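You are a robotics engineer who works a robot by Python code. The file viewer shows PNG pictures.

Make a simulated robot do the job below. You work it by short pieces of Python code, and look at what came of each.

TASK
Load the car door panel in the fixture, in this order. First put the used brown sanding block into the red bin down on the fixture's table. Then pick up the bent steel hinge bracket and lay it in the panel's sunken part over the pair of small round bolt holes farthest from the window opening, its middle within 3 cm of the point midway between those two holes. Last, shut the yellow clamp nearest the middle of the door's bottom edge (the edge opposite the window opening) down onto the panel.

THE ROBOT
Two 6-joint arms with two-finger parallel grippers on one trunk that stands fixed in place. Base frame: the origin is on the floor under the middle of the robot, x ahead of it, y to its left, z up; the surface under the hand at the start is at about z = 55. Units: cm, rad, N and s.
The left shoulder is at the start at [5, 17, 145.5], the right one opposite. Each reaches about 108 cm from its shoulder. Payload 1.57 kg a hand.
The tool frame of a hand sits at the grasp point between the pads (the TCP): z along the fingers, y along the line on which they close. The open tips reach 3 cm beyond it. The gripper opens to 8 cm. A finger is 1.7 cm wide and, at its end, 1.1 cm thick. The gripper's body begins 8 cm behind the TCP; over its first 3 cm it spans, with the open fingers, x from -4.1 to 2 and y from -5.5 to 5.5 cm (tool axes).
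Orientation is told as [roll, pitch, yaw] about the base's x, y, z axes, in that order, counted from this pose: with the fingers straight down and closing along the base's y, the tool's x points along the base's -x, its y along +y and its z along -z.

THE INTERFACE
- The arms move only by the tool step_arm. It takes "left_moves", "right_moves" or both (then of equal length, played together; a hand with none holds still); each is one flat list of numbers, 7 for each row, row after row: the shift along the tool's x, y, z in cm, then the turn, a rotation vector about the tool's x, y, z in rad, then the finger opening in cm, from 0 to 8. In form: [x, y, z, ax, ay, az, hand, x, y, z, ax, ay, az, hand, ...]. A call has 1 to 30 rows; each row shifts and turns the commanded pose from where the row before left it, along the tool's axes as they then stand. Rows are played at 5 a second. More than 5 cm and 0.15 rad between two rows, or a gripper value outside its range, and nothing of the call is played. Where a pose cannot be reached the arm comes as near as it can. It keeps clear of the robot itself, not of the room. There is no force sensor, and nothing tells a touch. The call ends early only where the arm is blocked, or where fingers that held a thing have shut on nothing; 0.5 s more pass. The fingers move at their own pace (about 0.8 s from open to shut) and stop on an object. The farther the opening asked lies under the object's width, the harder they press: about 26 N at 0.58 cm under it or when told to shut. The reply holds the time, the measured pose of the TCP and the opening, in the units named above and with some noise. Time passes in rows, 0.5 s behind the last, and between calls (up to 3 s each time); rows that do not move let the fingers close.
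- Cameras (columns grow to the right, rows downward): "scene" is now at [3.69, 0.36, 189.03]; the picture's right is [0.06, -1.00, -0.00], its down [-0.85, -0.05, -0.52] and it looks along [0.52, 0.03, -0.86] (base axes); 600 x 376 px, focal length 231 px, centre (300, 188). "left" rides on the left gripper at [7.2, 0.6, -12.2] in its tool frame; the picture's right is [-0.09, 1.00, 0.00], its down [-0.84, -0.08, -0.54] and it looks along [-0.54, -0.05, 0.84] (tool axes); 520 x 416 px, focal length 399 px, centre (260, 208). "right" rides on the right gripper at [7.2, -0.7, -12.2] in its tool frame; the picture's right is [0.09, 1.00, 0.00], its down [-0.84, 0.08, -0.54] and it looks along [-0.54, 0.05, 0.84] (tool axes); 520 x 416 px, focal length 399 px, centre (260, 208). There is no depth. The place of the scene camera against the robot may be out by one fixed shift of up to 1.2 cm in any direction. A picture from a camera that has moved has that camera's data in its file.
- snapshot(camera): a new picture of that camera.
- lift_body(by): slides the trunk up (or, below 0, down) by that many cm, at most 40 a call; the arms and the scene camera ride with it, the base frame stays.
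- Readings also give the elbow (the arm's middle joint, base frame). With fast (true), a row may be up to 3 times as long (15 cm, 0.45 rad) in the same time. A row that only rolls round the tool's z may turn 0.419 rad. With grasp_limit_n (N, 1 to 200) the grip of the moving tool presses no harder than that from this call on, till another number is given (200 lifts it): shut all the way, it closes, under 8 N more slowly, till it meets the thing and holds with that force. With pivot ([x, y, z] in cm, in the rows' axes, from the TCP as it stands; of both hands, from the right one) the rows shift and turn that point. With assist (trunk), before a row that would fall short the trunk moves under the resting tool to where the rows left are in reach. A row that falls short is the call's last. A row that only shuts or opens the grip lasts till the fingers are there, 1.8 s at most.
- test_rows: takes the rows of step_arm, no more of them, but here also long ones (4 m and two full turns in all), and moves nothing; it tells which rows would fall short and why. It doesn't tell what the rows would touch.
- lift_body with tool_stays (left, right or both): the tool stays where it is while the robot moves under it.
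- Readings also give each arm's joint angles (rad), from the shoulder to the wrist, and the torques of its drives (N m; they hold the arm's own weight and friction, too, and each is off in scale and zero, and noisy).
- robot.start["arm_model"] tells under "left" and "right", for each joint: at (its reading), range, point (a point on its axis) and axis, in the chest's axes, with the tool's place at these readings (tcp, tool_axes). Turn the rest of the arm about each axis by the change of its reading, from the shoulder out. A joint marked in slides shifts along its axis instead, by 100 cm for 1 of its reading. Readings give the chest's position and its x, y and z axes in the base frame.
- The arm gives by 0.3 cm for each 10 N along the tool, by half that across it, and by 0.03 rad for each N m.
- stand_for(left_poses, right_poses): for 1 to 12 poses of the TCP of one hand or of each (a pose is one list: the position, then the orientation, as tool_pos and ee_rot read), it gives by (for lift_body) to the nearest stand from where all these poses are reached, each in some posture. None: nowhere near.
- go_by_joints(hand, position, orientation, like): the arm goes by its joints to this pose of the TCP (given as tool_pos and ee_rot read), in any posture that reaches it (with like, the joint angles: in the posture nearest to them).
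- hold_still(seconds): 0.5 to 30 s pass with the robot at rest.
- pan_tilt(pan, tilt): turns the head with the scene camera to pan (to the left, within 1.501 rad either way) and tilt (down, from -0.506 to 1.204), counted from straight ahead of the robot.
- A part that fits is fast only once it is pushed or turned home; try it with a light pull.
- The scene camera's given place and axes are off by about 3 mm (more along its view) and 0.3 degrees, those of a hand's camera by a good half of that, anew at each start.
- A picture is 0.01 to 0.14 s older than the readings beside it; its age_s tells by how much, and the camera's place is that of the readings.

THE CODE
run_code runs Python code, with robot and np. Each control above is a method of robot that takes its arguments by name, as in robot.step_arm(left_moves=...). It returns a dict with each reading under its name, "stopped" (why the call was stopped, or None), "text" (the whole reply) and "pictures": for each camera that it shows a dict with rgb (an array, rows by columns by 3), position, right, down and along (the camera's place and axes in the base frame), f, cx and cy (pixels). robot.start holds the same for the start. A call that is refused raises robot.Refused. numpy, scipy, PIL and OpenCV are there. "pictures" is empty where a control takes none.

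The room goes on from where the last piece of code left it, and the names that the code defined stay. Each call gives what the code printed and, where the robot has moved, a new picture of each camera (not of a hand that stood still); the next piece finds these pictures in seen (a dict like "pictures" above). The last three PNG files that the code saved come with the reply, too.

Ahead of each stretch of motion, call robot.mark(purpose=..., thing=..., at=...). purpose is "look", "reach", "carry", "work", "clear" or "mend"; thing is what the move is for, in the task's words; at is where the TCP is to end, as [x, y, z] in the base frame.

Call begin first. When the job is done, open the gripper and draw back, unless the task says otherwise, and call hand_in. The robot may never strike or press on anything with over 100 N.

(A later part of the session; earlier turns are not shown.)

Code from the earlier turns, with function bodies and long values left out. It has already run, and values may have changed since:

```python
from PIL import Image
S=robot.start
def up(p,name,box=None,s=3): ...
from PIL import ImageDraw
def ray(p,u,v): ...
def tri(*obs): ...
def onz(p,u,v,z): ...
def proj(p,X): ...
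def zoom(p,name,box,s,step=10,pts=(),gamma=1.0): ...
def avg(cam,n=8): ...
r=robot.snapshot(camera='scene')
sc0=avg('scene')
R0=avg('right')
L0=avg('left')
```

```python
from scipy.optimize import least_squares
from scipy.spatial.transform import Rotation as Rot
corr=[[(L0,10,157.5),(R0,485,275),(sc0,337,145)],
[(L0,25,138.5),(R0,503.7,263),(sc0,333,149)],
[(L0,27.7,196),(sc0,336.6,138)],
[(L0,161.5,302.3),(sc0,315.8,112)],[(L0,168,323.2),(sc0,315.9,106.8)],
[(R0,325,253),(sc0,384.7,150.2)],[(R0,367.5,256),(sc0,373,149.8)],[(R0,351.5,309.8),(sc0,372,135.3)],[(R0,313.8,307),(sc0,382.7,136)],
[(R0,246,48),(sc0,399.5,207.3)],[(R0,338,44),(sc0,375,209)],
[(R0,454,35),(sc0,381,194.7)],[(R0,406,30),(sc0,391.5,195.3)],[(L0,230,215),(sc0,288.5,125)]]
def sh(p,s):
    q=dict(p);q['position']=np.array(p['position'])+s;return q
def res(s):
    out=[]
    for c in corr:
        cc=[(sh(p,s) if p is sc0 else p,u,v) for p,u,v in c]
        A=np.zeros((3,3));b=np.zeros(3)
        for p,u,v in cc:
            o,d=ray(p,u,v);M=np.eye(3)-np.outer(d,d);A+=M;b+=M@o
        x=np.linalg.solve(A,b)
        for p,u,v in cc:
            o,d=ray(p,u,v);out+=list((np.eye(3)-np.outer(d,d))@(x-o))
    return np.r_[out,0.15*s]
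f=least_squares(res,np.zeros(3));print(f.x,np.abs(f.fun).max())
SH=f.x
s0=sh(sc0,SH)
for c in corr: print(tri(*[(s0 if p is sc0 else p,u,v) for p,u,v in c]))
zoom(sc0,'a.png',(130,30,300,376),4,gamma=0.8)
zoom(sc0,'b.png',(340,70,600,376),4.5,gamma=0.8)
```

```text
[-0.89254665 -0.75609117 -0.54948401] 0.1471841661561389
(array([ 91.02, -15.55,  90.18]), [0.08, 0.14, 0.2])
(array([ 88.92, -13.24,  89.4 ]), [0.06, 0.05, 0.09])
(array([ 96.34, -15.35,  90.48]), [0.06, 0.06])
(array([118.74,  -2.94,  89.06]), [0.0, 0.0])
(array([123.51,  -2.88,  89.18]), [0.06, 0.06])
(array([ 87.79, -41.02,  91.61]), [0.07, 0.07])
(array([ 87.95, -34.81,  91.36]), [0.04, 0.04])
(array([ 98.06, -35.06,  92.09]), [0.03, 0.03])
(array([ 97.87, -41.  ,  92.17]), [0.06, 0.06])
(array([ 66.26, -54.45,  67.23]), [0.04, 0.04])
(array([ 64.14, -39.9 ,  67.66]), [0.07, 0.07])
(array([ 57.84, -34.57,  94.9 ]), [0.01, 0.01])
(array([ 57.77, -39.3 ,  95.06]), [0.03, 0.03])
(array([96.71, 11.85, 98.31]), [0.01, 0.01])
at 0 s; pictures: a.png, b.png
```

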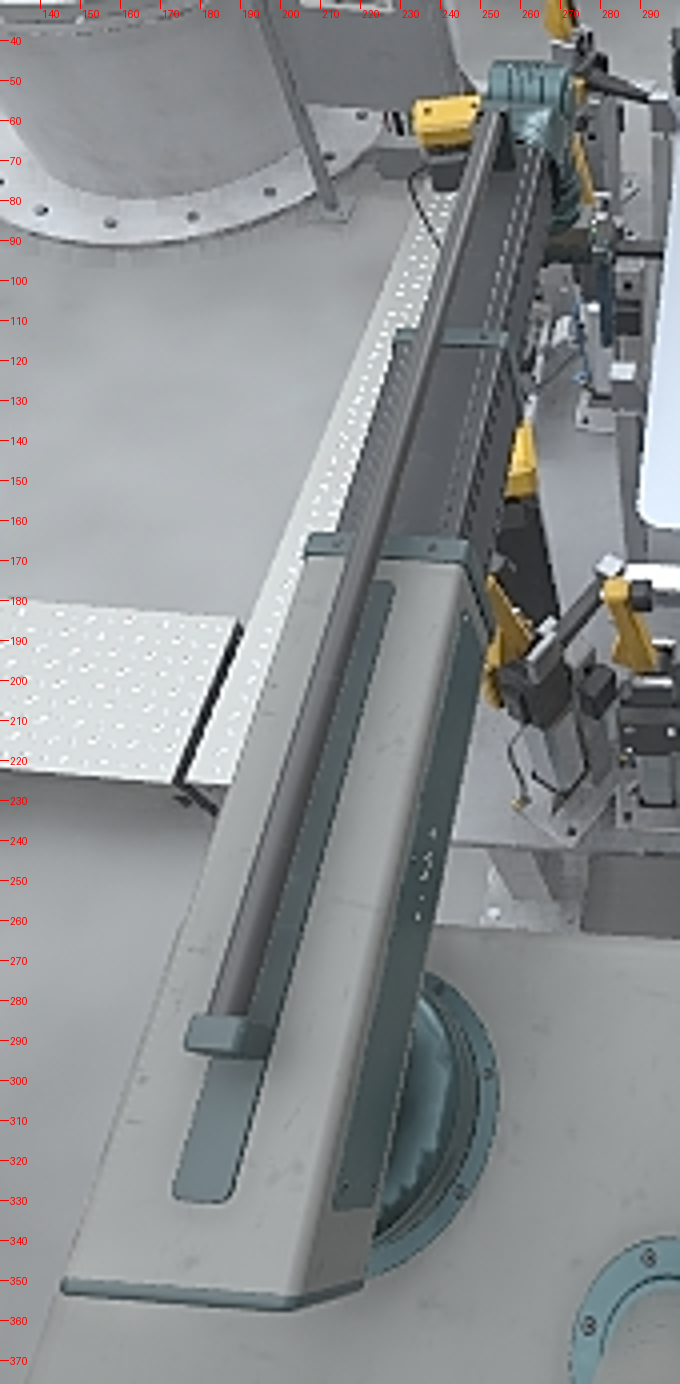

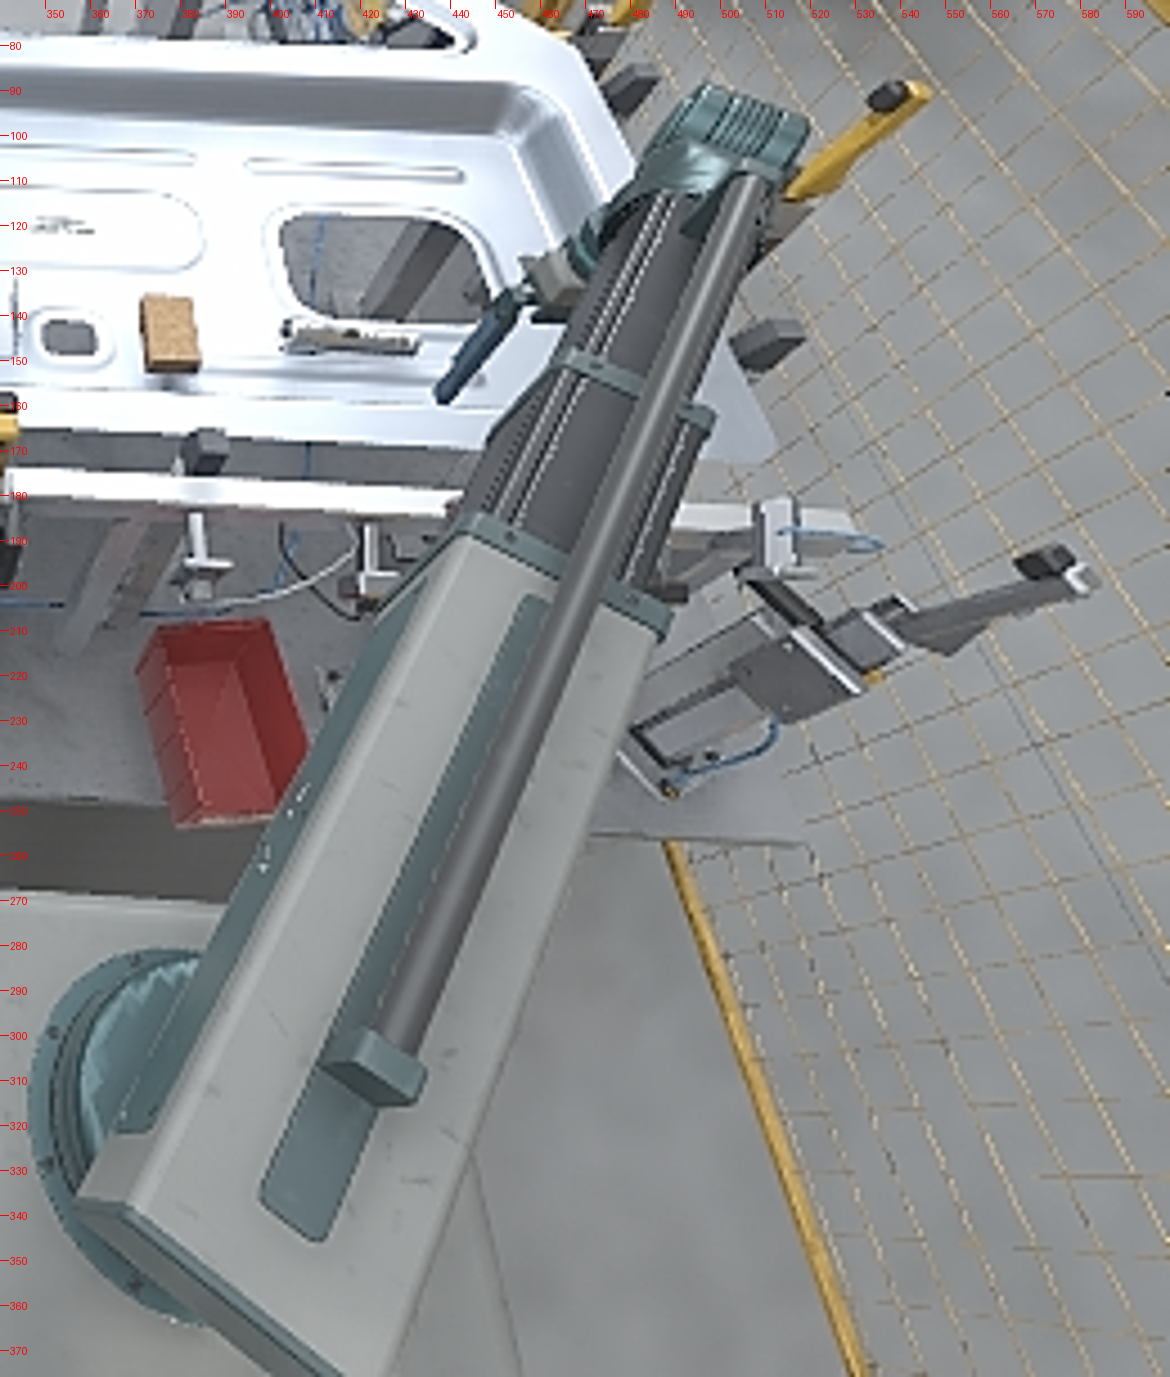

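```python
def onplane(p,u,v,ax,val):
    o,d=ray(p,u,v);return np.round(o+d*(val-o[ax])/d[ax],2)
for nm,a,b,c in [('collar1',(206.5,164),(248,165.5),(252.5,187)),('collar2',(228.5,112),(257,113),(260.5,132)),('rear',(145,351),(205,356),(221,351)),('wrist',(252,50),(273.5,50),(270,60))]:
    best=min(np.arange(140,160,0.05),key=lambda z:abs((onz(s0,*a,z)[1]+onz(s0,*b,z)[1])/2-17))
    A=onz(s0,*a,best);B=onz(s0,*b,best)
    print(nm,A,B,onplane(s0,*c,1,B[1]))
print('deck front',onz(s0,300,264,134.5))
print('table edge',onz(s0,300,244,55),onz(s0,360,248,55),onz(s0,245,240.5,55),onz(s0,518,257,55))
print('clamp post foot',onz(s0,324,216.5,56.5),onz(s0,333,217,56.5),onz(s0,321,226.5,56.5),onz(s0,336,227,56.5))
for y in [-11,-12,-13,-14,-15]:
    print(y,'top',onplane(s0,340.5,164,1,y),'pad',onplane(s0,340.3,159,1,y),'root',onplane(s0,335.8,184,1,y),'body',onplane(s0,333,193,1,y))
print('door corner',onz(s0,290,161,96),onz(s0,512,172,96),onz(s0,340,165,96))
print('door corner tri',tri((s0,291,160.5),(L0,178,12)))
print('yellow near left hand',[tri((s0,u,v),(L0,352,133)) for u,v in [(262.5,136),(264,147),(264,153)]])
print('beam',onz(s0,400,176.5,96),onz(R0,300,133,96),onz(s0,400,183,96),onz(R0,300,99,96))
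print('door edge',[(z,onz(s0,400,167.5,z)[0],onz(R0,300,177.5,z)[0]) for z in (94,95,96,97,98)])
```

```text
collar1 [ 31.41  21.47 148.8 ] [ 31.57  12.54 148.8 ] [ 30.28  12.54 142.12]
collar2 [ 48.28  20.64 148.3 ] [ 48.36  13.37 148.3 ] [ 48.05  13.37 141.99]
rear [ -1.43  21.32 148.6 ] [ -1.46  12.69 148.6 ] [ -1.43  12.69 140.99]
wrist [ 80.84  20.58 146.25] [ 81.28  13.43 146.25] [ 73.33  13.43 147.45]
deck front [ 15.13   0.41 134.5 ]
table edge [44.74  2.33 55.  ] [ 44.57 -32.73  55.  ] [44.81 35.01 55.  ] [  45.   -122.39   55.  ]
clamp post foot [ 62.56 -11.47  56.5 ] [ 62.57 -17.04  56.5 ] [55.85 -9.72 56.5 ] [ 56.1  -18.78  56.5 ]
-11 top [ 50.67 -11.   126.01] pad [ 52.85 -11.   125.95] root [ 50.27 -11.   113.97] body [ 51.3  -11.   105.31]
-12 top [ 55.18 -12.   120.11] pad [ 57.56 -12.   120.05] root [ 54.74 -12.   106.94] body [ 55.87 -12.    97.46]
-13 top [ 59.7  -13.   114.22] pad [ 62.28 -13.   114.15] root [ 59.22 -13.    99.92] body [ 60.45 -13.    89.62]
-14 top [ 64.21 -14.   108.33] pad [ 67.   -14.   108.26] root [ 63.7  -14.    92.89] body [ 65.02 -14.    81.78]
-15 top [ 68.73 -15.   102.44] pad [ 71.72 -15.   102.36] root [ 68.18 -15.    85.86] body [ 69.59 -15.    73.93]
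door corner [73.96  9.18 96.  ] [ 74.   -99.33  96.  ] [ 73.02 -15.83  96.  ]
door corner tri (array([76.48,  9.1 , 93.11]), [0.12, 0.12])
yellow near left hand [(array([88.52, 25.18, 97.52]), [0.14, 0.14]), (array([96.  , 28.31, 80.05]), [0.63, 0.63]), (array([101.16,  30.75,  67.97]), [0.69, 0.69])]
beam [ 67.92 -44.47  96.  ] [ 68.48 -47.81  96.  ] [ 64.18 -43.88  96.  ] [ 64.9  -48.34  96.  ]
door edge [(94, np.float64(74.86), np.float64(74.79)), (95, np.float64(74.1), np.float64(74.26)), (96, np.float64(73.33), np.float64(73.73)), (97, np.float64(72.57), np.float64(73.21)), (98, np.float64(71.81), np.float64(72.68))]
at 0 s; pictures: none, as the robot has not moved
```

```python
print(tri((s0,264,147),(L0,322,8)))
RB=np.diag([-1.,1,-1])
def Rm(e): return Rot.from_euler('xyz',e).as_matrix()@RB
last=dict(S)
def upd(r):
    global last
    for k,v in r.items():
        if k!='pictures': last[k]=v
    return r
def pose(h): return np.array(last[h+'_tool_pos'],float),np.array(last[h+'_ee_rot'],float)
def mkrows(h,poses,start=None):
    p,e=start if start is not None else pose(h); R=Rm(e); out=[]
    for q,f,g in poses:
        Q=Rm(f); q=np.array(q,float)
        out+=list(R.T@(q-p))+list(Rot.from_matrix(R.T@Q).as_rotvec())+[float(g)]
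        p,R=q,Q
    return [float(x) for x in out]
def ease(n):
    t=np.arange(1,n+1)/n; return 0.5*(t+(3*t*t-2*t**3))if n<5 else 0.25*t+0.75*(3*t*t-2*t**3)
def flat(h,xy,e1,g,n,g0=None):
    # move at constant wrist height
    p,e=pose(h); wz=(p-22*Rm(e)[:,2])[2]; out=[]
    for s in ease(n):
        f=e+(np.array(e1)-e)*s; q=np.r_[p[:2]+(np.array(xy)-p[:2])*s,wz+22*Rm(f)[2,2]]
        out.append((q,f,g if g0 is None else g0+(g-g0)*s))
    return out
def show(r=None):
    for k in ['clock','stopped','left_tool_pos','left_ee_rot','right_tool_pos','right_ee_rot','left_grip_width','right_grip_width','right_joint angles','right_joint torques','left_joint angles','left_joint torques','chest position']: print(k,last.get(k))
lm=mkrows('left',flat('left',(34.5,46.5),(0,0,0),8,17))
rm=mkrows('right',flat('right',(92.3,-38.0),(0,-0.3,0),8,17))
print(robot.test_rows(left_moves=lm,right_moves=rm)['text'])
for d in (2,5,10,30):
    print(d,robot.test_rows(right_moves=[0,0,d,0,0,0,8])['text'])
print(robot.stand_for(right_poses=[[92.3,-38,92.7,0,-0.3,0]])['text'])
print(robot.stand_for(right_poses=[[52.5,-48.5,59.5,0,-0.3,0.14]])['text'])
```

```text
(array([ 76.16,  21.68, 103.13]), [0.01, 0.01])
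every row is in reach
2 right hand would fall short: row 1 (row 1: the arm can't take that pose from this posture; short by 2.0 cm and 0.0 rad; no clear posture reaches the last pose from here; with assist the robot looks for a place from which the rows are in reach)
5 right hand would fall short: row 1 (row 1: the arm can't take that pose from this posture; short by 4.9 cm and 0.0 rad; the last pose is in reach with the trunk moved by -5.0 cm; with assist the robot looks for a place from which the rows are in reach)
10 right hand would fall short: row 1 (row 1: the arm can't take that pose from this posture; short by 9.9 cm and 0.0 rad; the last pose is in reach with the trunk moved by -10.0 cm; with assist the robot looks for a place from which the rows are in reach)
30 right hand would fall short: row 1 (row 1: the arm can't take that pose from this posture; short by 29.9 cm and 0.0 rad; the last pose is in reach with the trunk moved by -30.0 cm; with assist the robot looks for a place from which the rows are in reach)
by: None
by: None
at 0 s; pictures: scene
```

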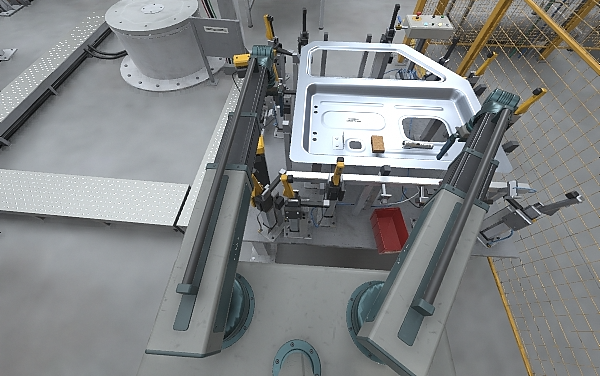

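```python
robot.mark(purpose='reach',thing='brown sanding block',at=[92.3,-38.0,92.7])
lp=flat('left',(34.5,46.5),(0,0,0),8,17); rp=flat('right',(92.3,-38.0),(0,-0.3,0),8,17)
r=upd(robot.step_arm(left_moves=mkrows('left',lp),right_moves=mkrows('right',rp)));show()
s1=sh(avg('scene'),SH);R1=avg('right');L1=avg('left')
zoom(s1,'a.png',(220,100,600,280),4,step=20,gamma=0.8)
zoom(R1,'b.png',(0,0,520,416),2.6,step=20)
```

```text
clock 4.0
stopped None
left_tool_pos [34.46, 46.43, 123.39]
left_ee_rot [0.001, 0.003, 0.0]
right_tool_pos [92.28, -37.8, 124.42]
right_ee_rot [-0.007, -0.299, -0.001]
left_grip_width 8.01
right_grip_width 8.0
right_joint angles [0.251, 0.0, 0.201, 0.23, 0.072, -1.279, -0.262]
right_joint torques [0.53, 0.1, -0.24, -0.42, 0.14, 0.29, -0.02]
left_joint angles [0.787, 0.0, 0.002, 0.014, 0.0, -1.571, -0.787]
left_joint torques [-0.02, 0.07, -0.06, -0.09, -0.11, -0.05, 0.01]
chest position [0.2, -0.05, 145.47]
at 4 s; pictures: scene, right, left, a.png, b.png
```

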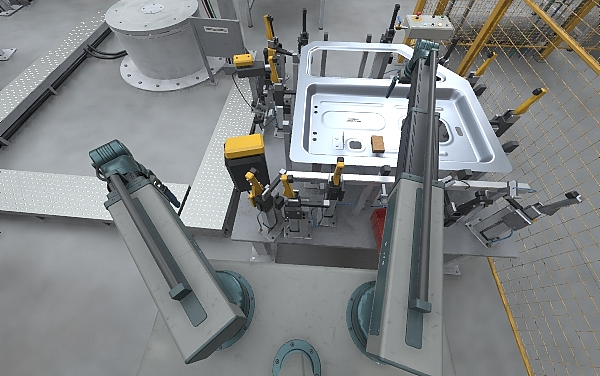

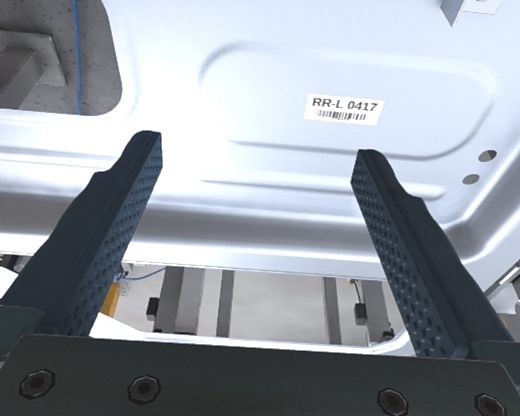

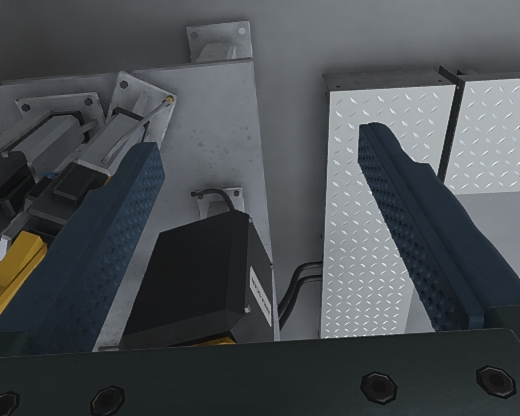

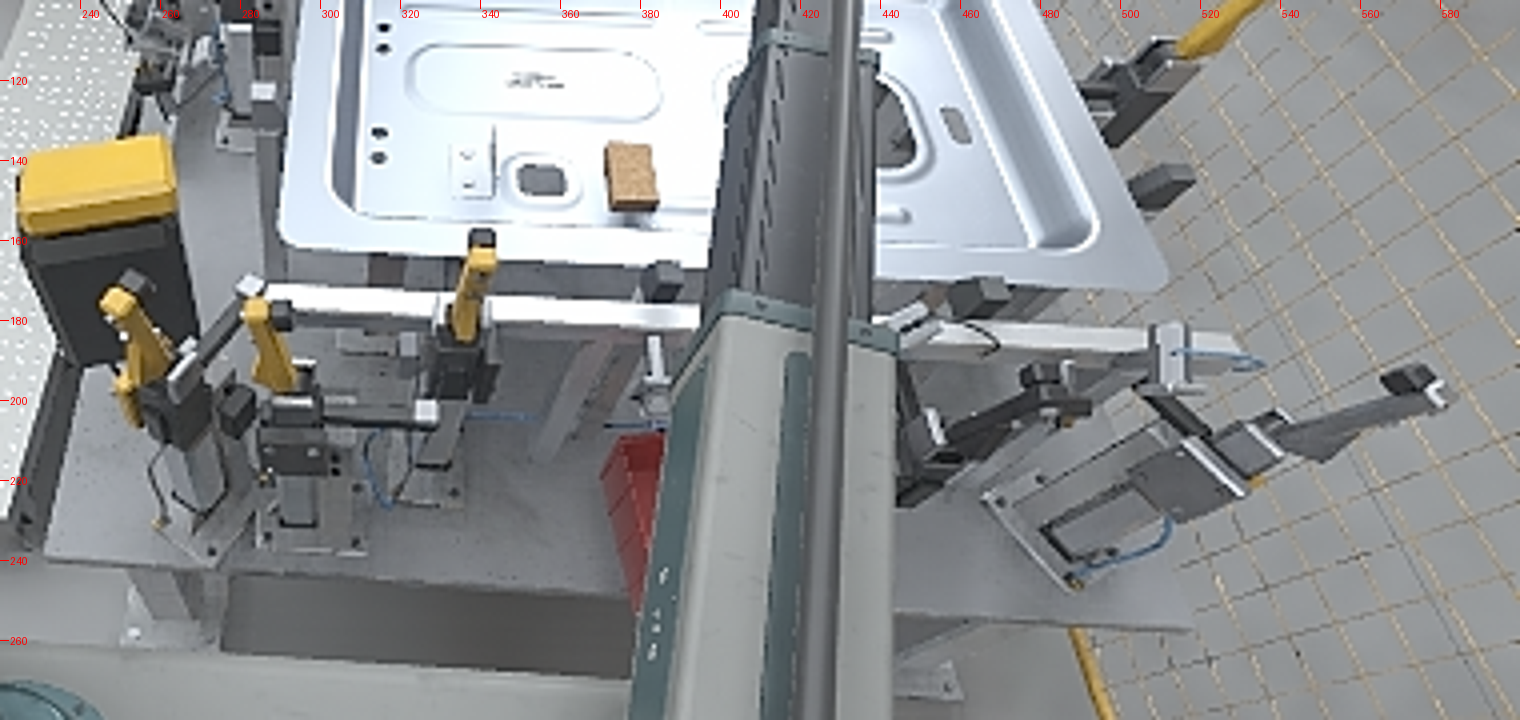

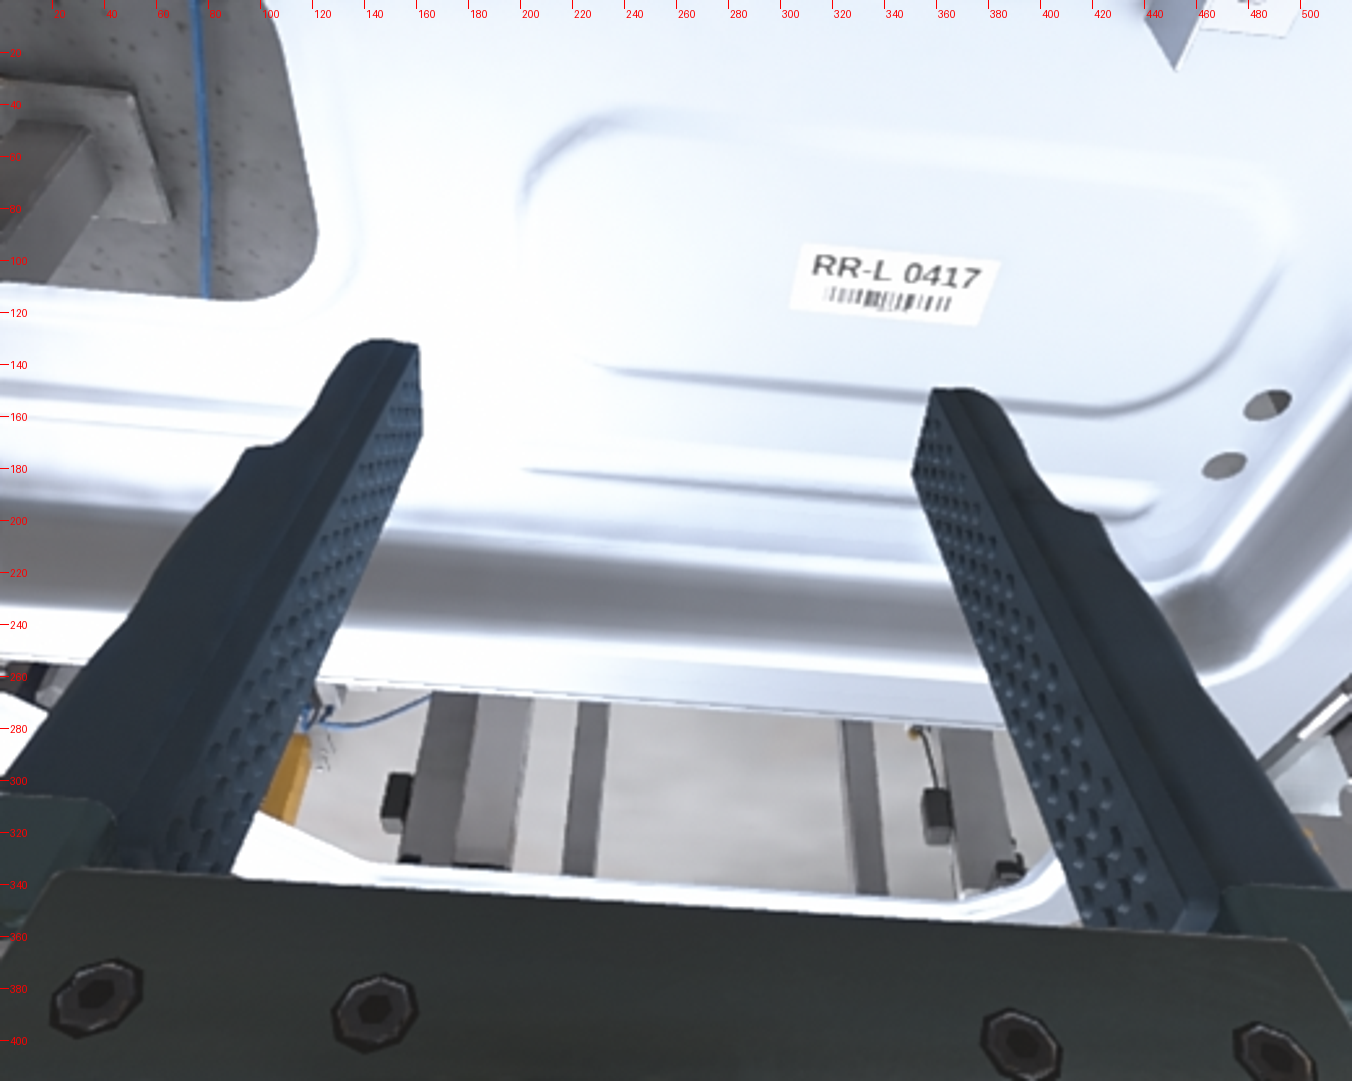

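```python
print('holes',tri((L0,161.5,302.3),(R1,487.5,155.7)),tri((L0,168,323.2),(R1,470.8,179)))
print('brk far corner',tri((L0,54.3,205.6),(R1,494.5,14.3)),'inner',tri((L0,13,209.3),(R1,460.5,11.5)),'top',tri((R1,452,27.5),(s0,343.5,131.3)))
r=upd(robot.lift_body(by=-26));show()
s2=sh(avg('scene'),SH);R2=avg('right');L2=avg('left')
zoom(s2,'a.png',(200,40,520,260),4.5,step=20,gamma=0.8)
zoom(R2,'b.png',(0,0,520,416),2.6,step=20)
```

```text
holes (array([118.65,  -2.92,  89.1 ]), [0.03, 0.03]) (array([123.61,  -2.94,  89.09]), [0.05, 0.05])
brk far corner (array([ 98.75, -13.04,  89.67]), [0.09, 0.09]) inner (array([ 98.02, -17.6 ,  91.32]), [0.25, 0.25]) top (array([ 98.93, -18.78,  93.44]), [0.15, 0.15])
clock 7.5
stopped None
left_tool_pos [34.46, 46.41, 97.58]
left_ee_rot [0.001, 0.003, 0.0]
right_tool_pos [92.22, -37.76, 98.45]
right_ee_rot [-0.007, -0.299, -0.001]
left_grip_width 8.01
right_grip_width 8.0
right_joint angles [0.251, 0.0, 0.201, 0.23, 0.072, -1.279, -0.262]
right_joint torques [-0.43, 0.09, 0.32, 0.16, 0.0, 0.17, 0.02]
left_joint angles [0.787, 0.0, 0.002, 0.014, -0.002, -1.571, -0.787]
left_joint torques [-0.39, 0.04, 0.17, -0.05, -0.05, -0.01, 0.02]
chest position [0.1, 0.03, 119.5]
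at 7 s; pictures: scene, right, left, a.png, b.png
```

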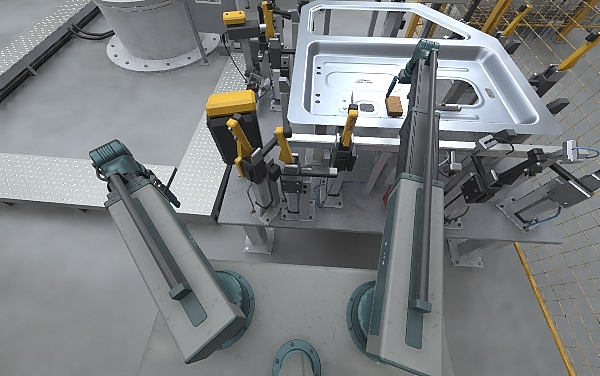

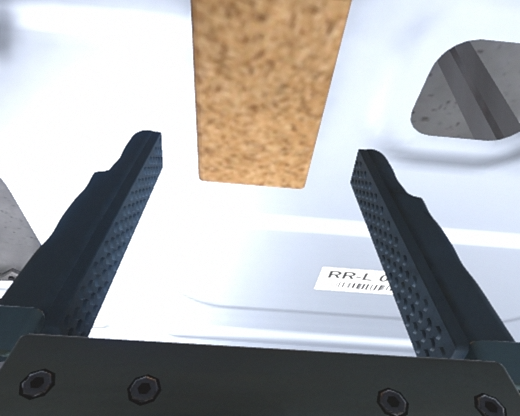

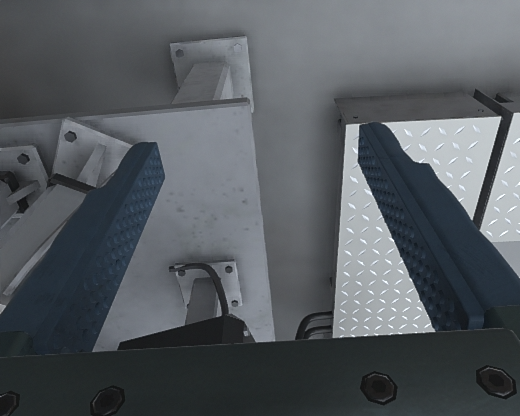

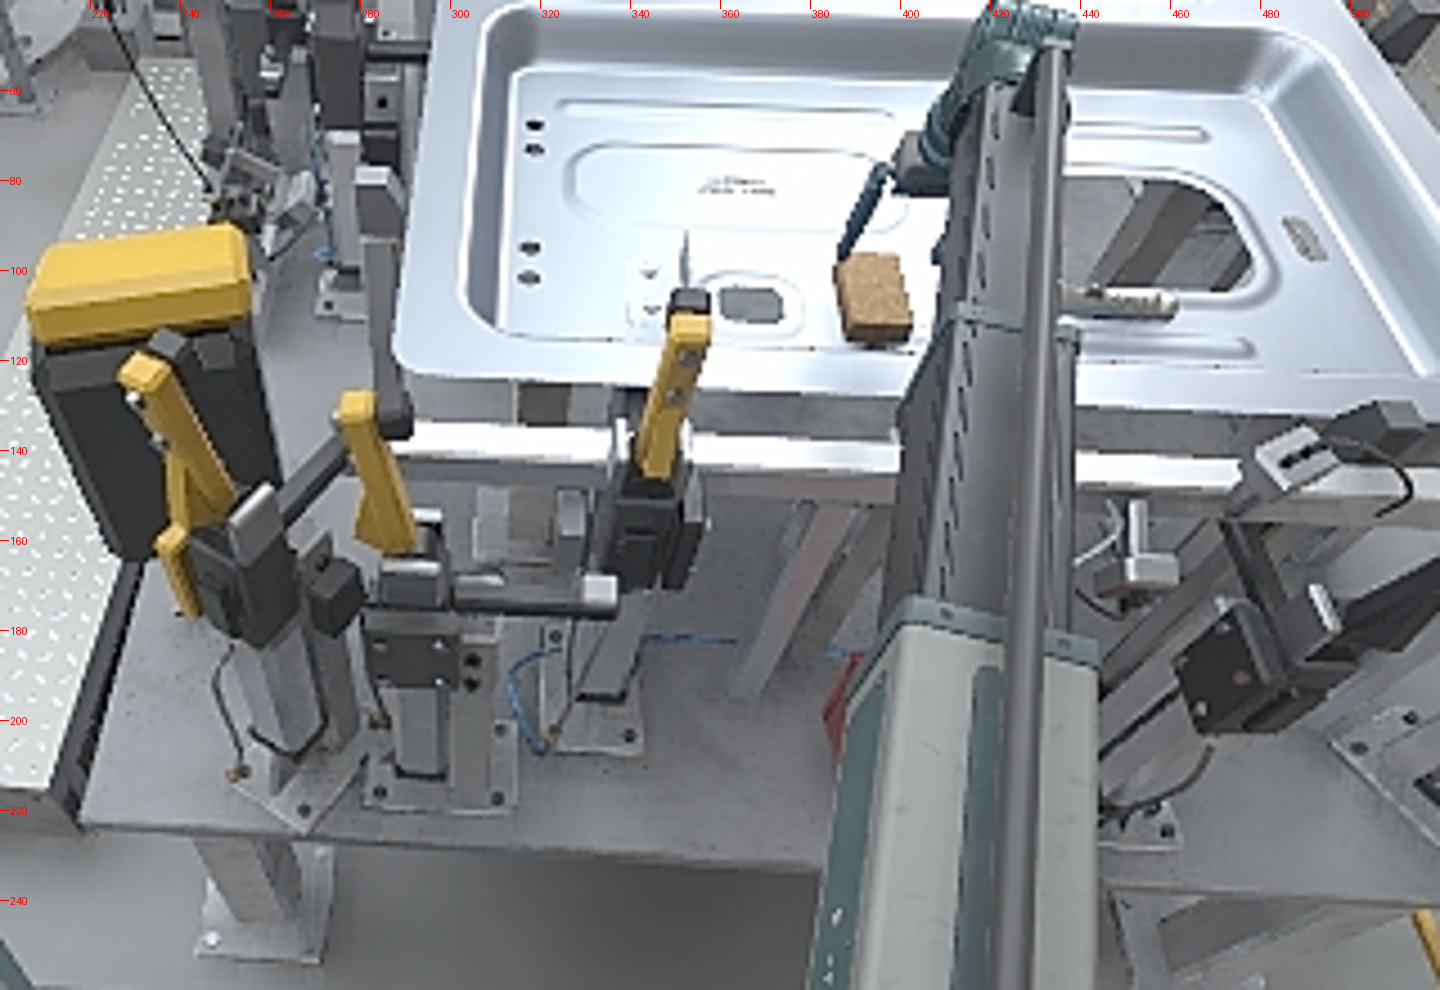

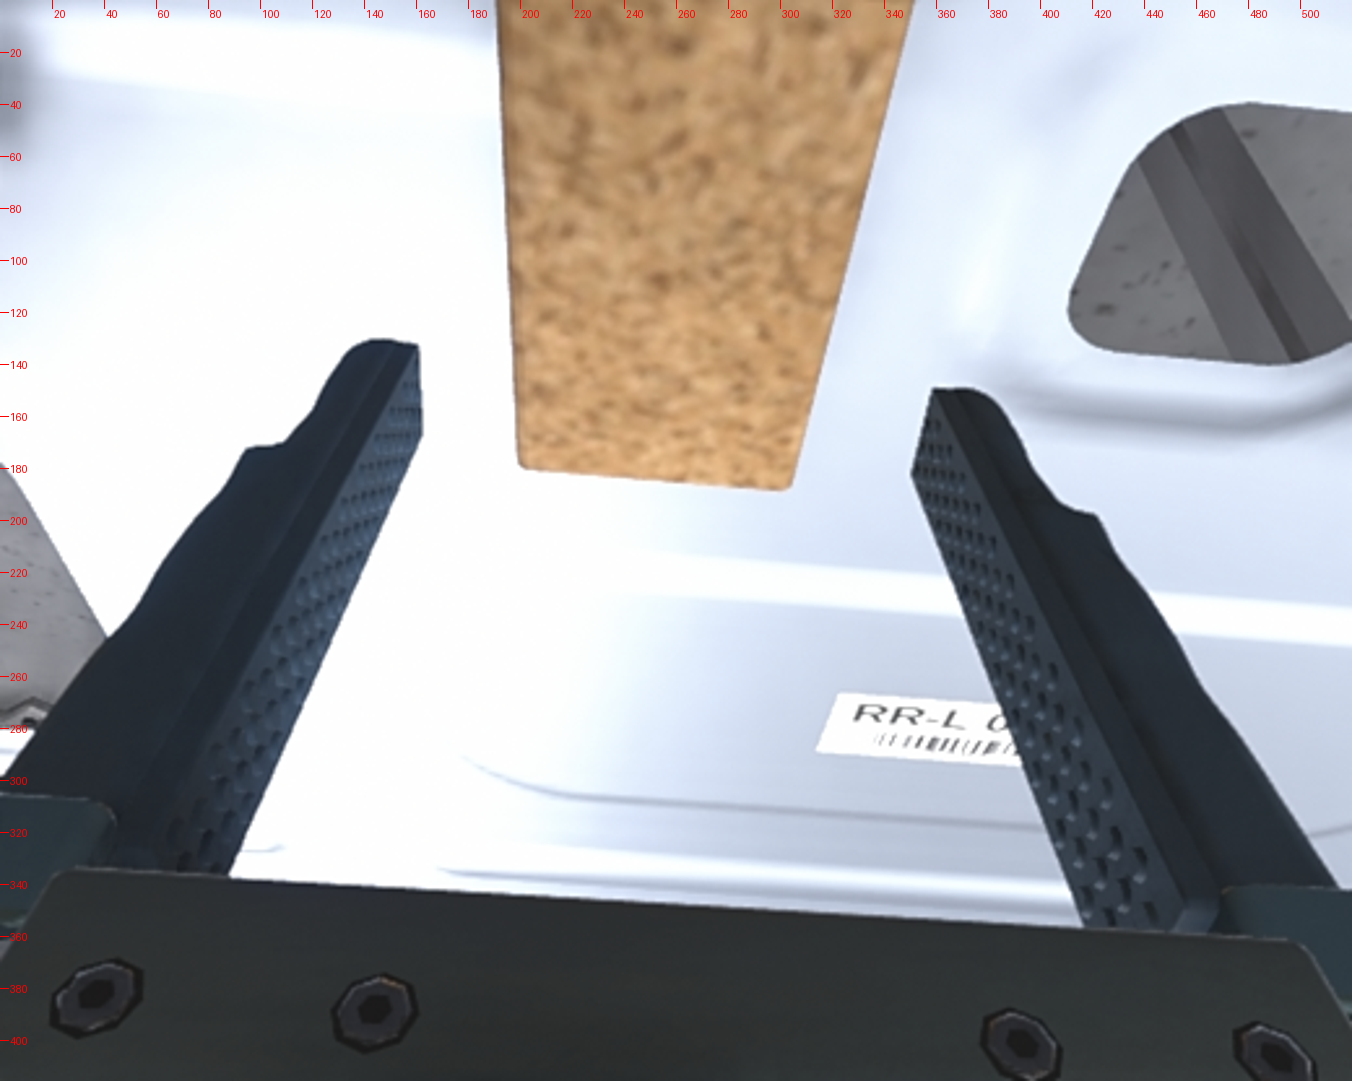

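```python
print(tri((R2,199,180.5),(R0,313.8,307)),tri((R2,304.5,188.7),(R0,351.5,309.8)))
for z in (91.8,92.2): print([onz(R2,u,v,z) for u,v in [(199,180.5),(304.5,188.7),(191,0),(352,0)]])
print('tips',[onz(R2,u,v,z) for u,v,z in [(160.5,132.5,95.33),(358.5,149,95.33)]])
print('clamp top',tri((s1,340.6,164),(s2,353.5,111.7)),'pad',tri((s1,340.5,159.3),(s2,353.3,106.3)),'root',tri((s1,335.8,185),(s2,346,146.3)))
print('clamp2 top',tri((s1,284,176.5),(s2,279.3,129)),'pad',tri((s1,290,178.5),(s2,287.5,132)))
print('clamp3 top',tri((s1,249.5,175),(s2,232,121.5)))
print('blk arm end',tri((s1,326.5,202.7),(s2,333.5,170.5)))
print('near holes',onz(s0,314.8,133,89.1),onz(s0,314.5,139.3,89.1),onz(s2,317.8,94.8,89.1),onz(s2,317.6,101.5,89.1))
print('far holes',onz(s2,318.7,67.6,89.1),onz(s2,318.8,73,89.1))
print('table corner',tri((L1,254,58),(L2,249,99)),tri((L1,254,62),(L2,249,104)))
print('sensor2',tri((s0,420,197.3),(s2,450.5,163.5)),tri((s0,420.5,202),(s2,451,169.5)))
print('blk clamp body',tri((s1,446,226),(s2,469,203)),tri((s1,455.5,211),(s2,496,180)))
zoom(s2,'a.png',(310,80,400,180),11,gamma=0.7)
zoom(s2,'b.png',(425,130,560,240),10,gamma=0.7)
```

```text
(array([ 98.2 , -40.94,  92.12]), [0.13, 0.13]) (array([ 98.78, -34.8 ,  91.59]), [0.1, 0.1])
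[array([ 98.73, -41.01,  91.8 ]), array([ 98.7 , -34.82,  91.8 ]), array([ 88.62, -41.  ,  91.8 ]), array([ 88.02, -34.82,  91.8 ])]
[array([ 98.31, -40.94,  92.2 ]), array([ 98.28, -34.91,  92.2 ]), array([ 88.45, -40.93,  92.2 ]), array([ 87.86, -34.91,  92.2 ])]
tips [array([ 92.39, -41.9 ,  95.33]), array([ 92.36, -33.82,  95.33])]
clamp top (array([ 59.29, -12.89, 114.76]), [0.01, 0.01]) pad (array([ 61.52, -12.91, 114.91]), [0.01, 0.01]) root (array([ 58.56, -13.01, 100.09]), [0.09, 0.09])
clamp2 top (array([ 54.32,   9.36, 111.17]), [0.05, 0.05]) pad (array([ 54.1 ,   6.91, 110.28]), [0.09, 0.09])
clamp3 top (array([ 49.94,  21.43, 117.54]), [0.02, 0.02])
blk arm end (array([53.61, -9.59, 91.96]), [0.03, 0.03])
near holes [100.72  -2.85  89.1 ] [95.77 -2.83 89.1 ] [100.73  -2.87  89.1 ] [95.76 -2.89 89.1 ]
far holes [123.48  -2.84  89.1 ] [118.61  -3.    89.1 ]
table corner (array([44.68, 44.15, 54.45]), [0.15, 0.15]) (array([45.51, 44.06, 54.08]), [0.16, 0.16])
sensor2 (array([ 58.64, -53.26,  93.17]), [0.07, 0.07]) (array([ 56.93, -53.77,  91.75]), [0.07, 0.07])
blk clamp body (array([ 60.83, -82.97,  58.76]), [1.3, 1.3]) (array([ 53.28, -69.02,  91.59]), [0.07, 0.07])
at 7 s; pictures: a.png, b.png
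```

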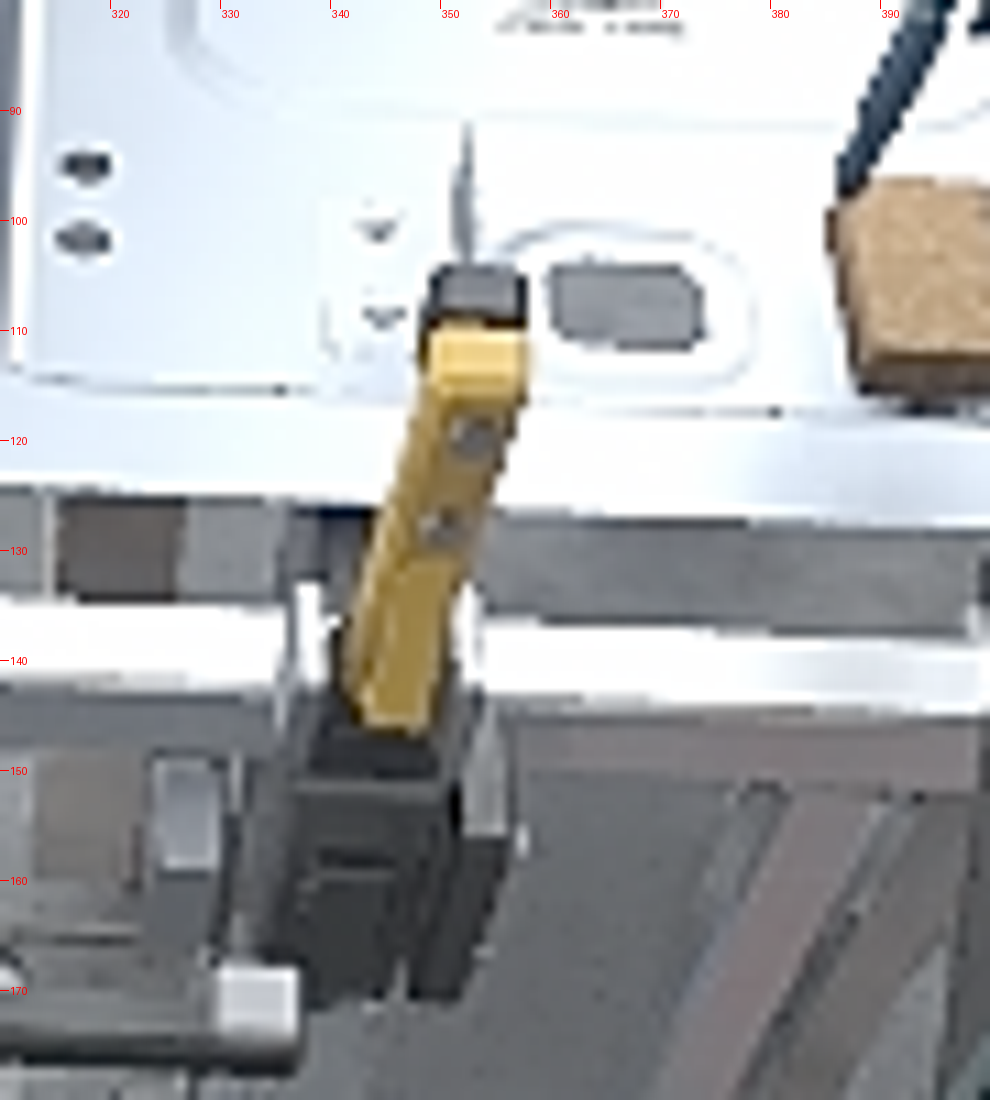

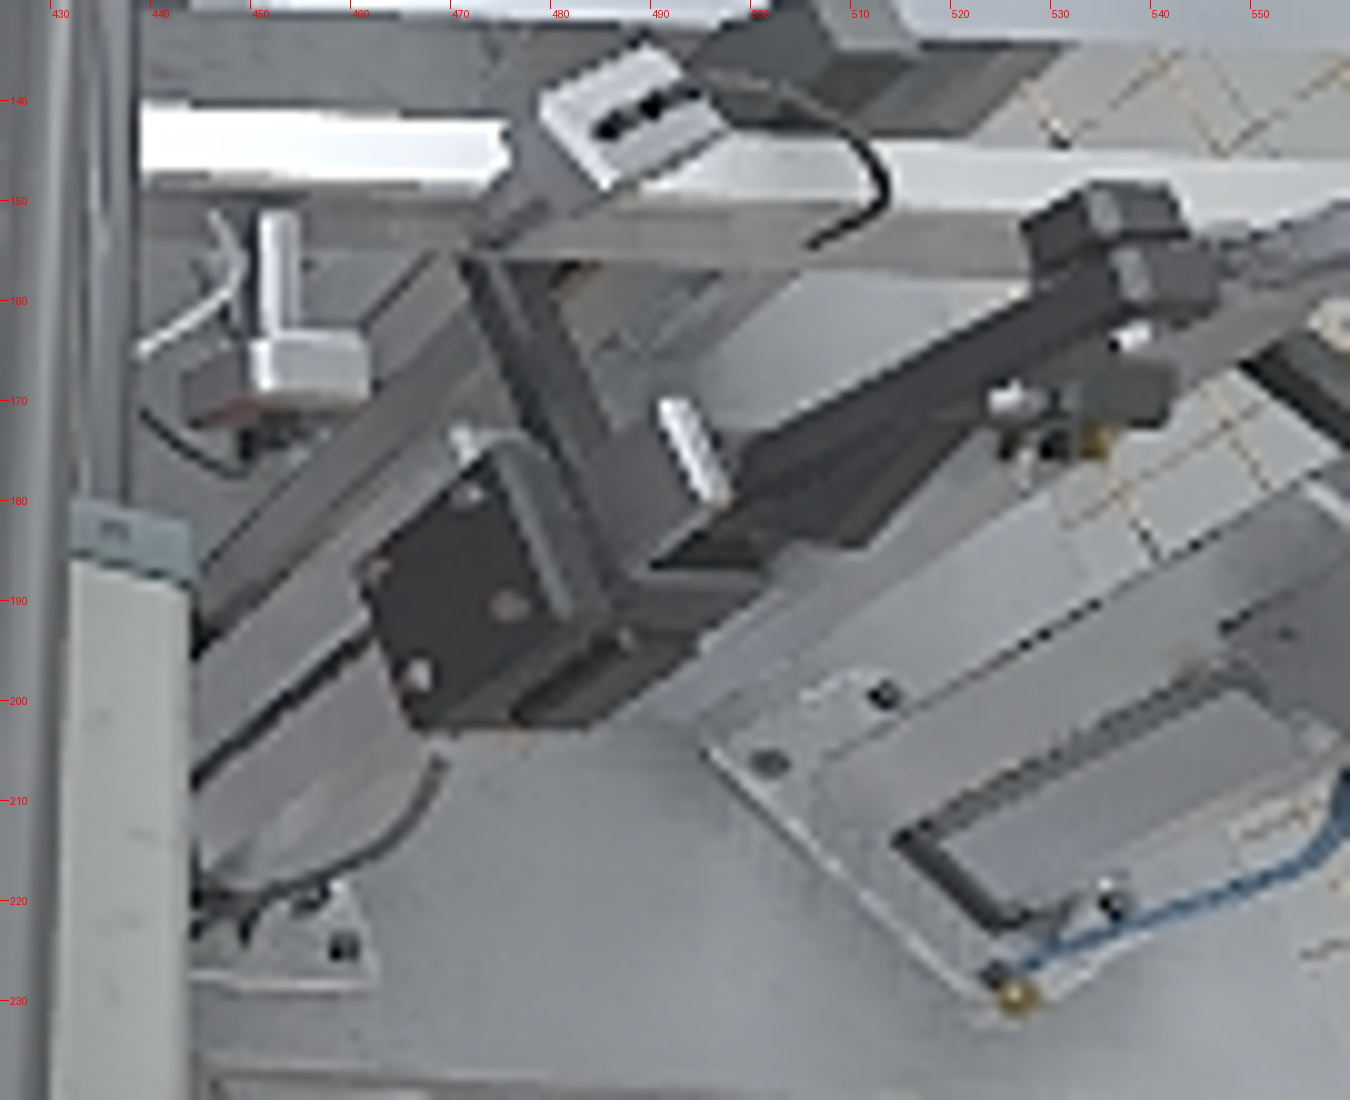

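```python
r=upd(robot.lift_body(by=-5.7));print(r['right_tool_pos'],r['stopped'])
r=upd(robot.step_arm(right_moves=[0,0,0,0,0,0,5.0]));show()
R3=avg('right',4);s3=sh(avg('scene',4),SH)
zoom(R3,'a.png',(0,0,520,416),2,step=20)
if 5.5<r['right_grip_width']<6.6:
    robot.mark(purpose='carry',thing='brown sanding block',at=[52.5,-48.7,59.5])
    r=upd(robot.lift_body(by=13));show()
```

```text
[92.27, -37.88, 92.68] None
clock 9.7
stopped None
left_tool_pos [34.51, 46.32, 91.79]
left_ee_rot [0.001, 0.003, 0.0]
right_tool_pos [92.28, -37.83, 92.65]
right_ee_rot [0.0, -0.298, -0.002]
left_grip_width 8.01
right_grip_width 6.1
right_joint angles [0.253, 0.0, 0.201, 0.23, 0.077, -1.281, -0.262]
right_joint torques [0.15, 0.09, 0.02, -0.15, 0.07, 0.26, 0.02]
left_joint angles [0.787, 0.0, 0.002, 0.014, -0.002, -1.571, -0.787]
left_joint torques [0.06, 0.04, -0.2, -0.29, -0.02, -0.01, 0.0]
chest position [0.04, -0.01, 113.76]
clock 11.7
stopped None
left_tool_pos [34.41, 46.54, 104.77]
left_ee_rot [0.001, 0.003, 0.0]
right_tool_pos [92.33, -37.78, 105.57]
right_ee_rot [0.0, -0.298, -0.002]
left_grip_width 8.01
right_grip_width 6.1
right_joint angles [0.253, 0.0, 0.201, 0.23, 0.077, -1.281, -0.262]
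right_joint torques [-0.08, 0.09, -0.24, -0.41, 0.1, 0.35, 0.01]
left_joint angles [0.789, 0.0, 0.002, 0.014, -0.002, -1.571, -0.787]
left_joint torques [0.13, 0.05, -0.07, -0.4, -0.02, -0.01, -0.01]
chest position [0.09, 0.06, 126.67]
at 12 s; pictures: scene, right, left, a.png
```

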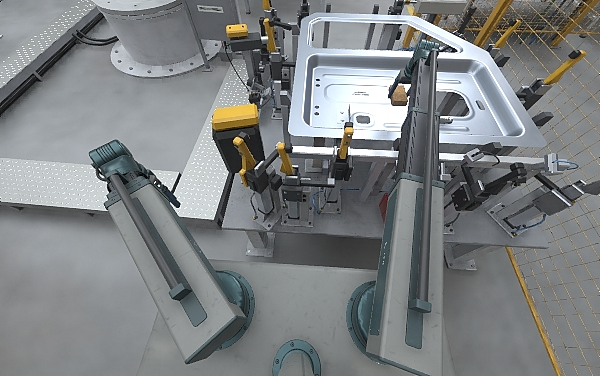

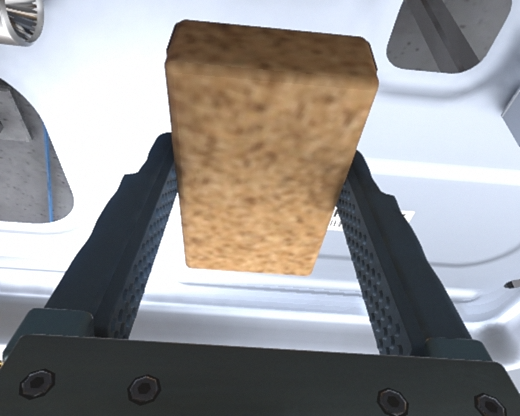

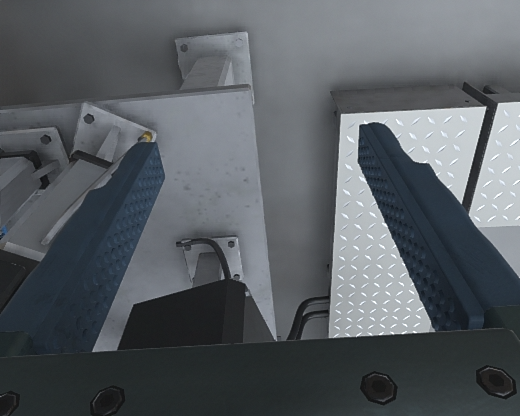

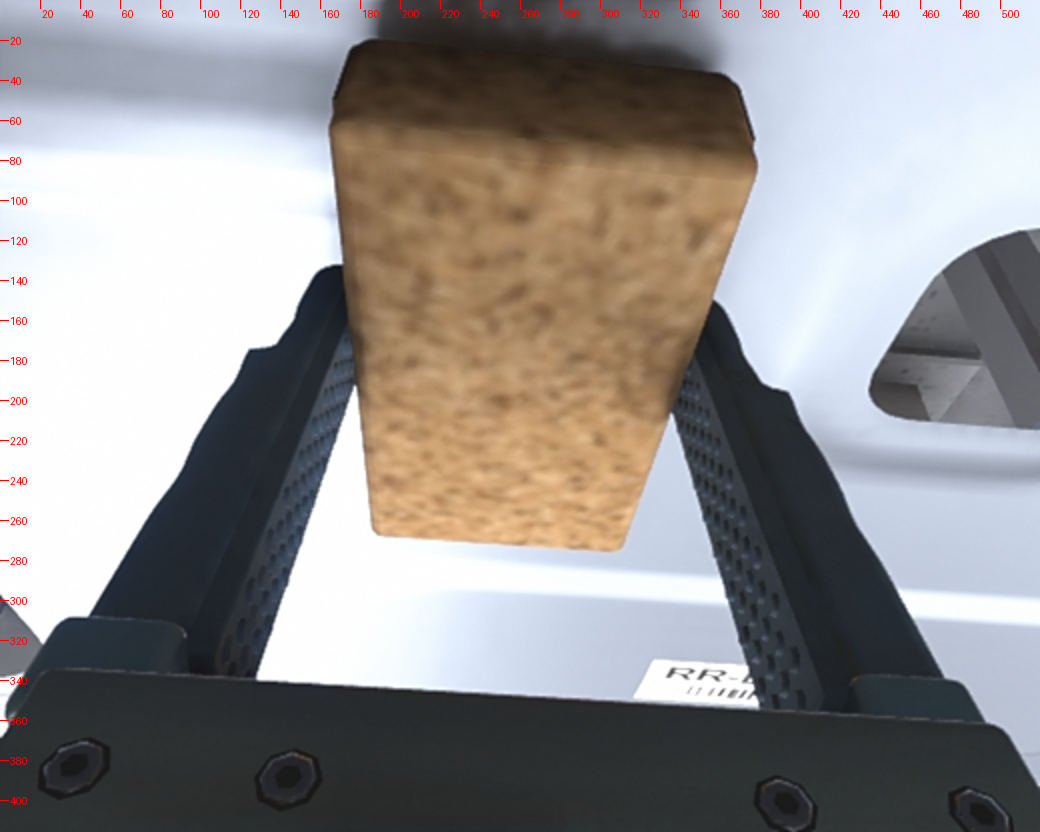

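```python
print('left top',[onz(s0,u,v,67.4) for u,v in [(375,209),(377.5,218),(381.5,235),(383.5,242)]])
print('right top',[onz(s0,u,v,67.4) for u,v in [(399.5,207.3),(408.7,236)]])
print('floor',[onz(s0,u,v,55) for u,v in [(370,219.5),(379,254),(392,216.5),(401.5,250)]])
print('lip',[(z,onz(s0,385,252.3,z),onz(s0,401,251.3,z)) for z in (58,61)])
# hoses: find best matches along curves
def curve(pts,n=200):
    pts=np.array(pts,float);d=np.r_[0,np.cumsum(np.linalg.norm(np.diff(pts,axis=0),axis=1))];t=np.linspace(0,d[-1],n)
    return np.c_[np.interp(t,d,pts[:,0]),np.interp(t,d,pts[:,1])]
wh=curve([(417,186),(419,190),(418,193),(412,197.5),(405,201),(395,203.5),(385,204.5),(380,203)])
bk=curve([(402.5,186),(403,193),(408,199),(414,205),(418,207.5),(421,206)])
for nm,c,pp in [('white',wh,[(247,62),(275,35),(310,16),(345,3)]),('black',bk,[(319,66),(310,45),(297,24),(278,1)])]:
    for u,v in pp:
        b=min((tri((R0,u,v),(s0,*q)) for q in c),key=lambda t:t[1][0]); print(nm,b)
for z in (80,85,90): print(z,onz(s0,385,204.5,z),onz(s0,418,207.5,z),onz(s0,400,202.5,z))
print('T sensor tail',onz(s0,385,203,93))
zoom(s3,'a.png',(300,60,480,230),7,gamma=0.7)
```

```text
left top [array([ 64.21, -40.02,  67.4 ]), array([ 58.6 , -40.84,  67.4 ]), array([ 48.62, -41.91,  67.4 ]), array([ 44.74, -42.52,  67.4 ])]
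right top [array([ 66.2 , -54.36,  67.4 ]), array([ 48.97, -56.59,  67.4 ])]
floor [array([ 63.  , -40.21,  55.  ]), array([ 41.74, -43.38,  55.  ]), array([ 65.91, -54.17,  55.  ]), array([ 44.9 , -56.67,  55.  ])]
lip [(58, array([ 42.05, -45.9 ,  58.  ]), array([ 43.18, -55.  ,  58.  ])), (61, array([ 41.14, -44.86,  61.  ]), array([ 42.26, -53.75,  61.  ]))]
white (array([ 62.68, -53.92,  92.27]), [0.0, 0.0])
white (array([ 59.84, -51.3 ,  92.08]), [0.0, 0.0])
white (array([ 57.89, -47.94,  91.17]), [0.0, 0.0])
white (array([ 55.34, -47.29, 104.28]), [0.01, 0.01])
black (array([ 62.42, -46.36,  92.17]), [0.01, 0.01])
black (array([ 60.67, -47.46,  90.92]), [0.01, 0.01])
black (array([ 58.87, -49.05,  90.27]), [0.0, 0.0])
black (array([ 57.  , -51.23,  89.38]), [0.01, 0.01])
80 [ 60.78 -41.41  80.  ] [ 60.09 -58.35  80.  ] [ 62.47 -49.46  80.  ]
85 [ 58.11 -39.52  85.  ] [ 57.45 -55.68  85.  ] [ 59.72 -47.19  85.  ]
90 [ 55.44 -37.63  90.  ] [ 54.81 -53.01  90.  ] [ 56.97 -44.93  90.  ]
T sensor tail [ 54.62 -36.59  93.  ]
at 12 s; pictures: a.png
```

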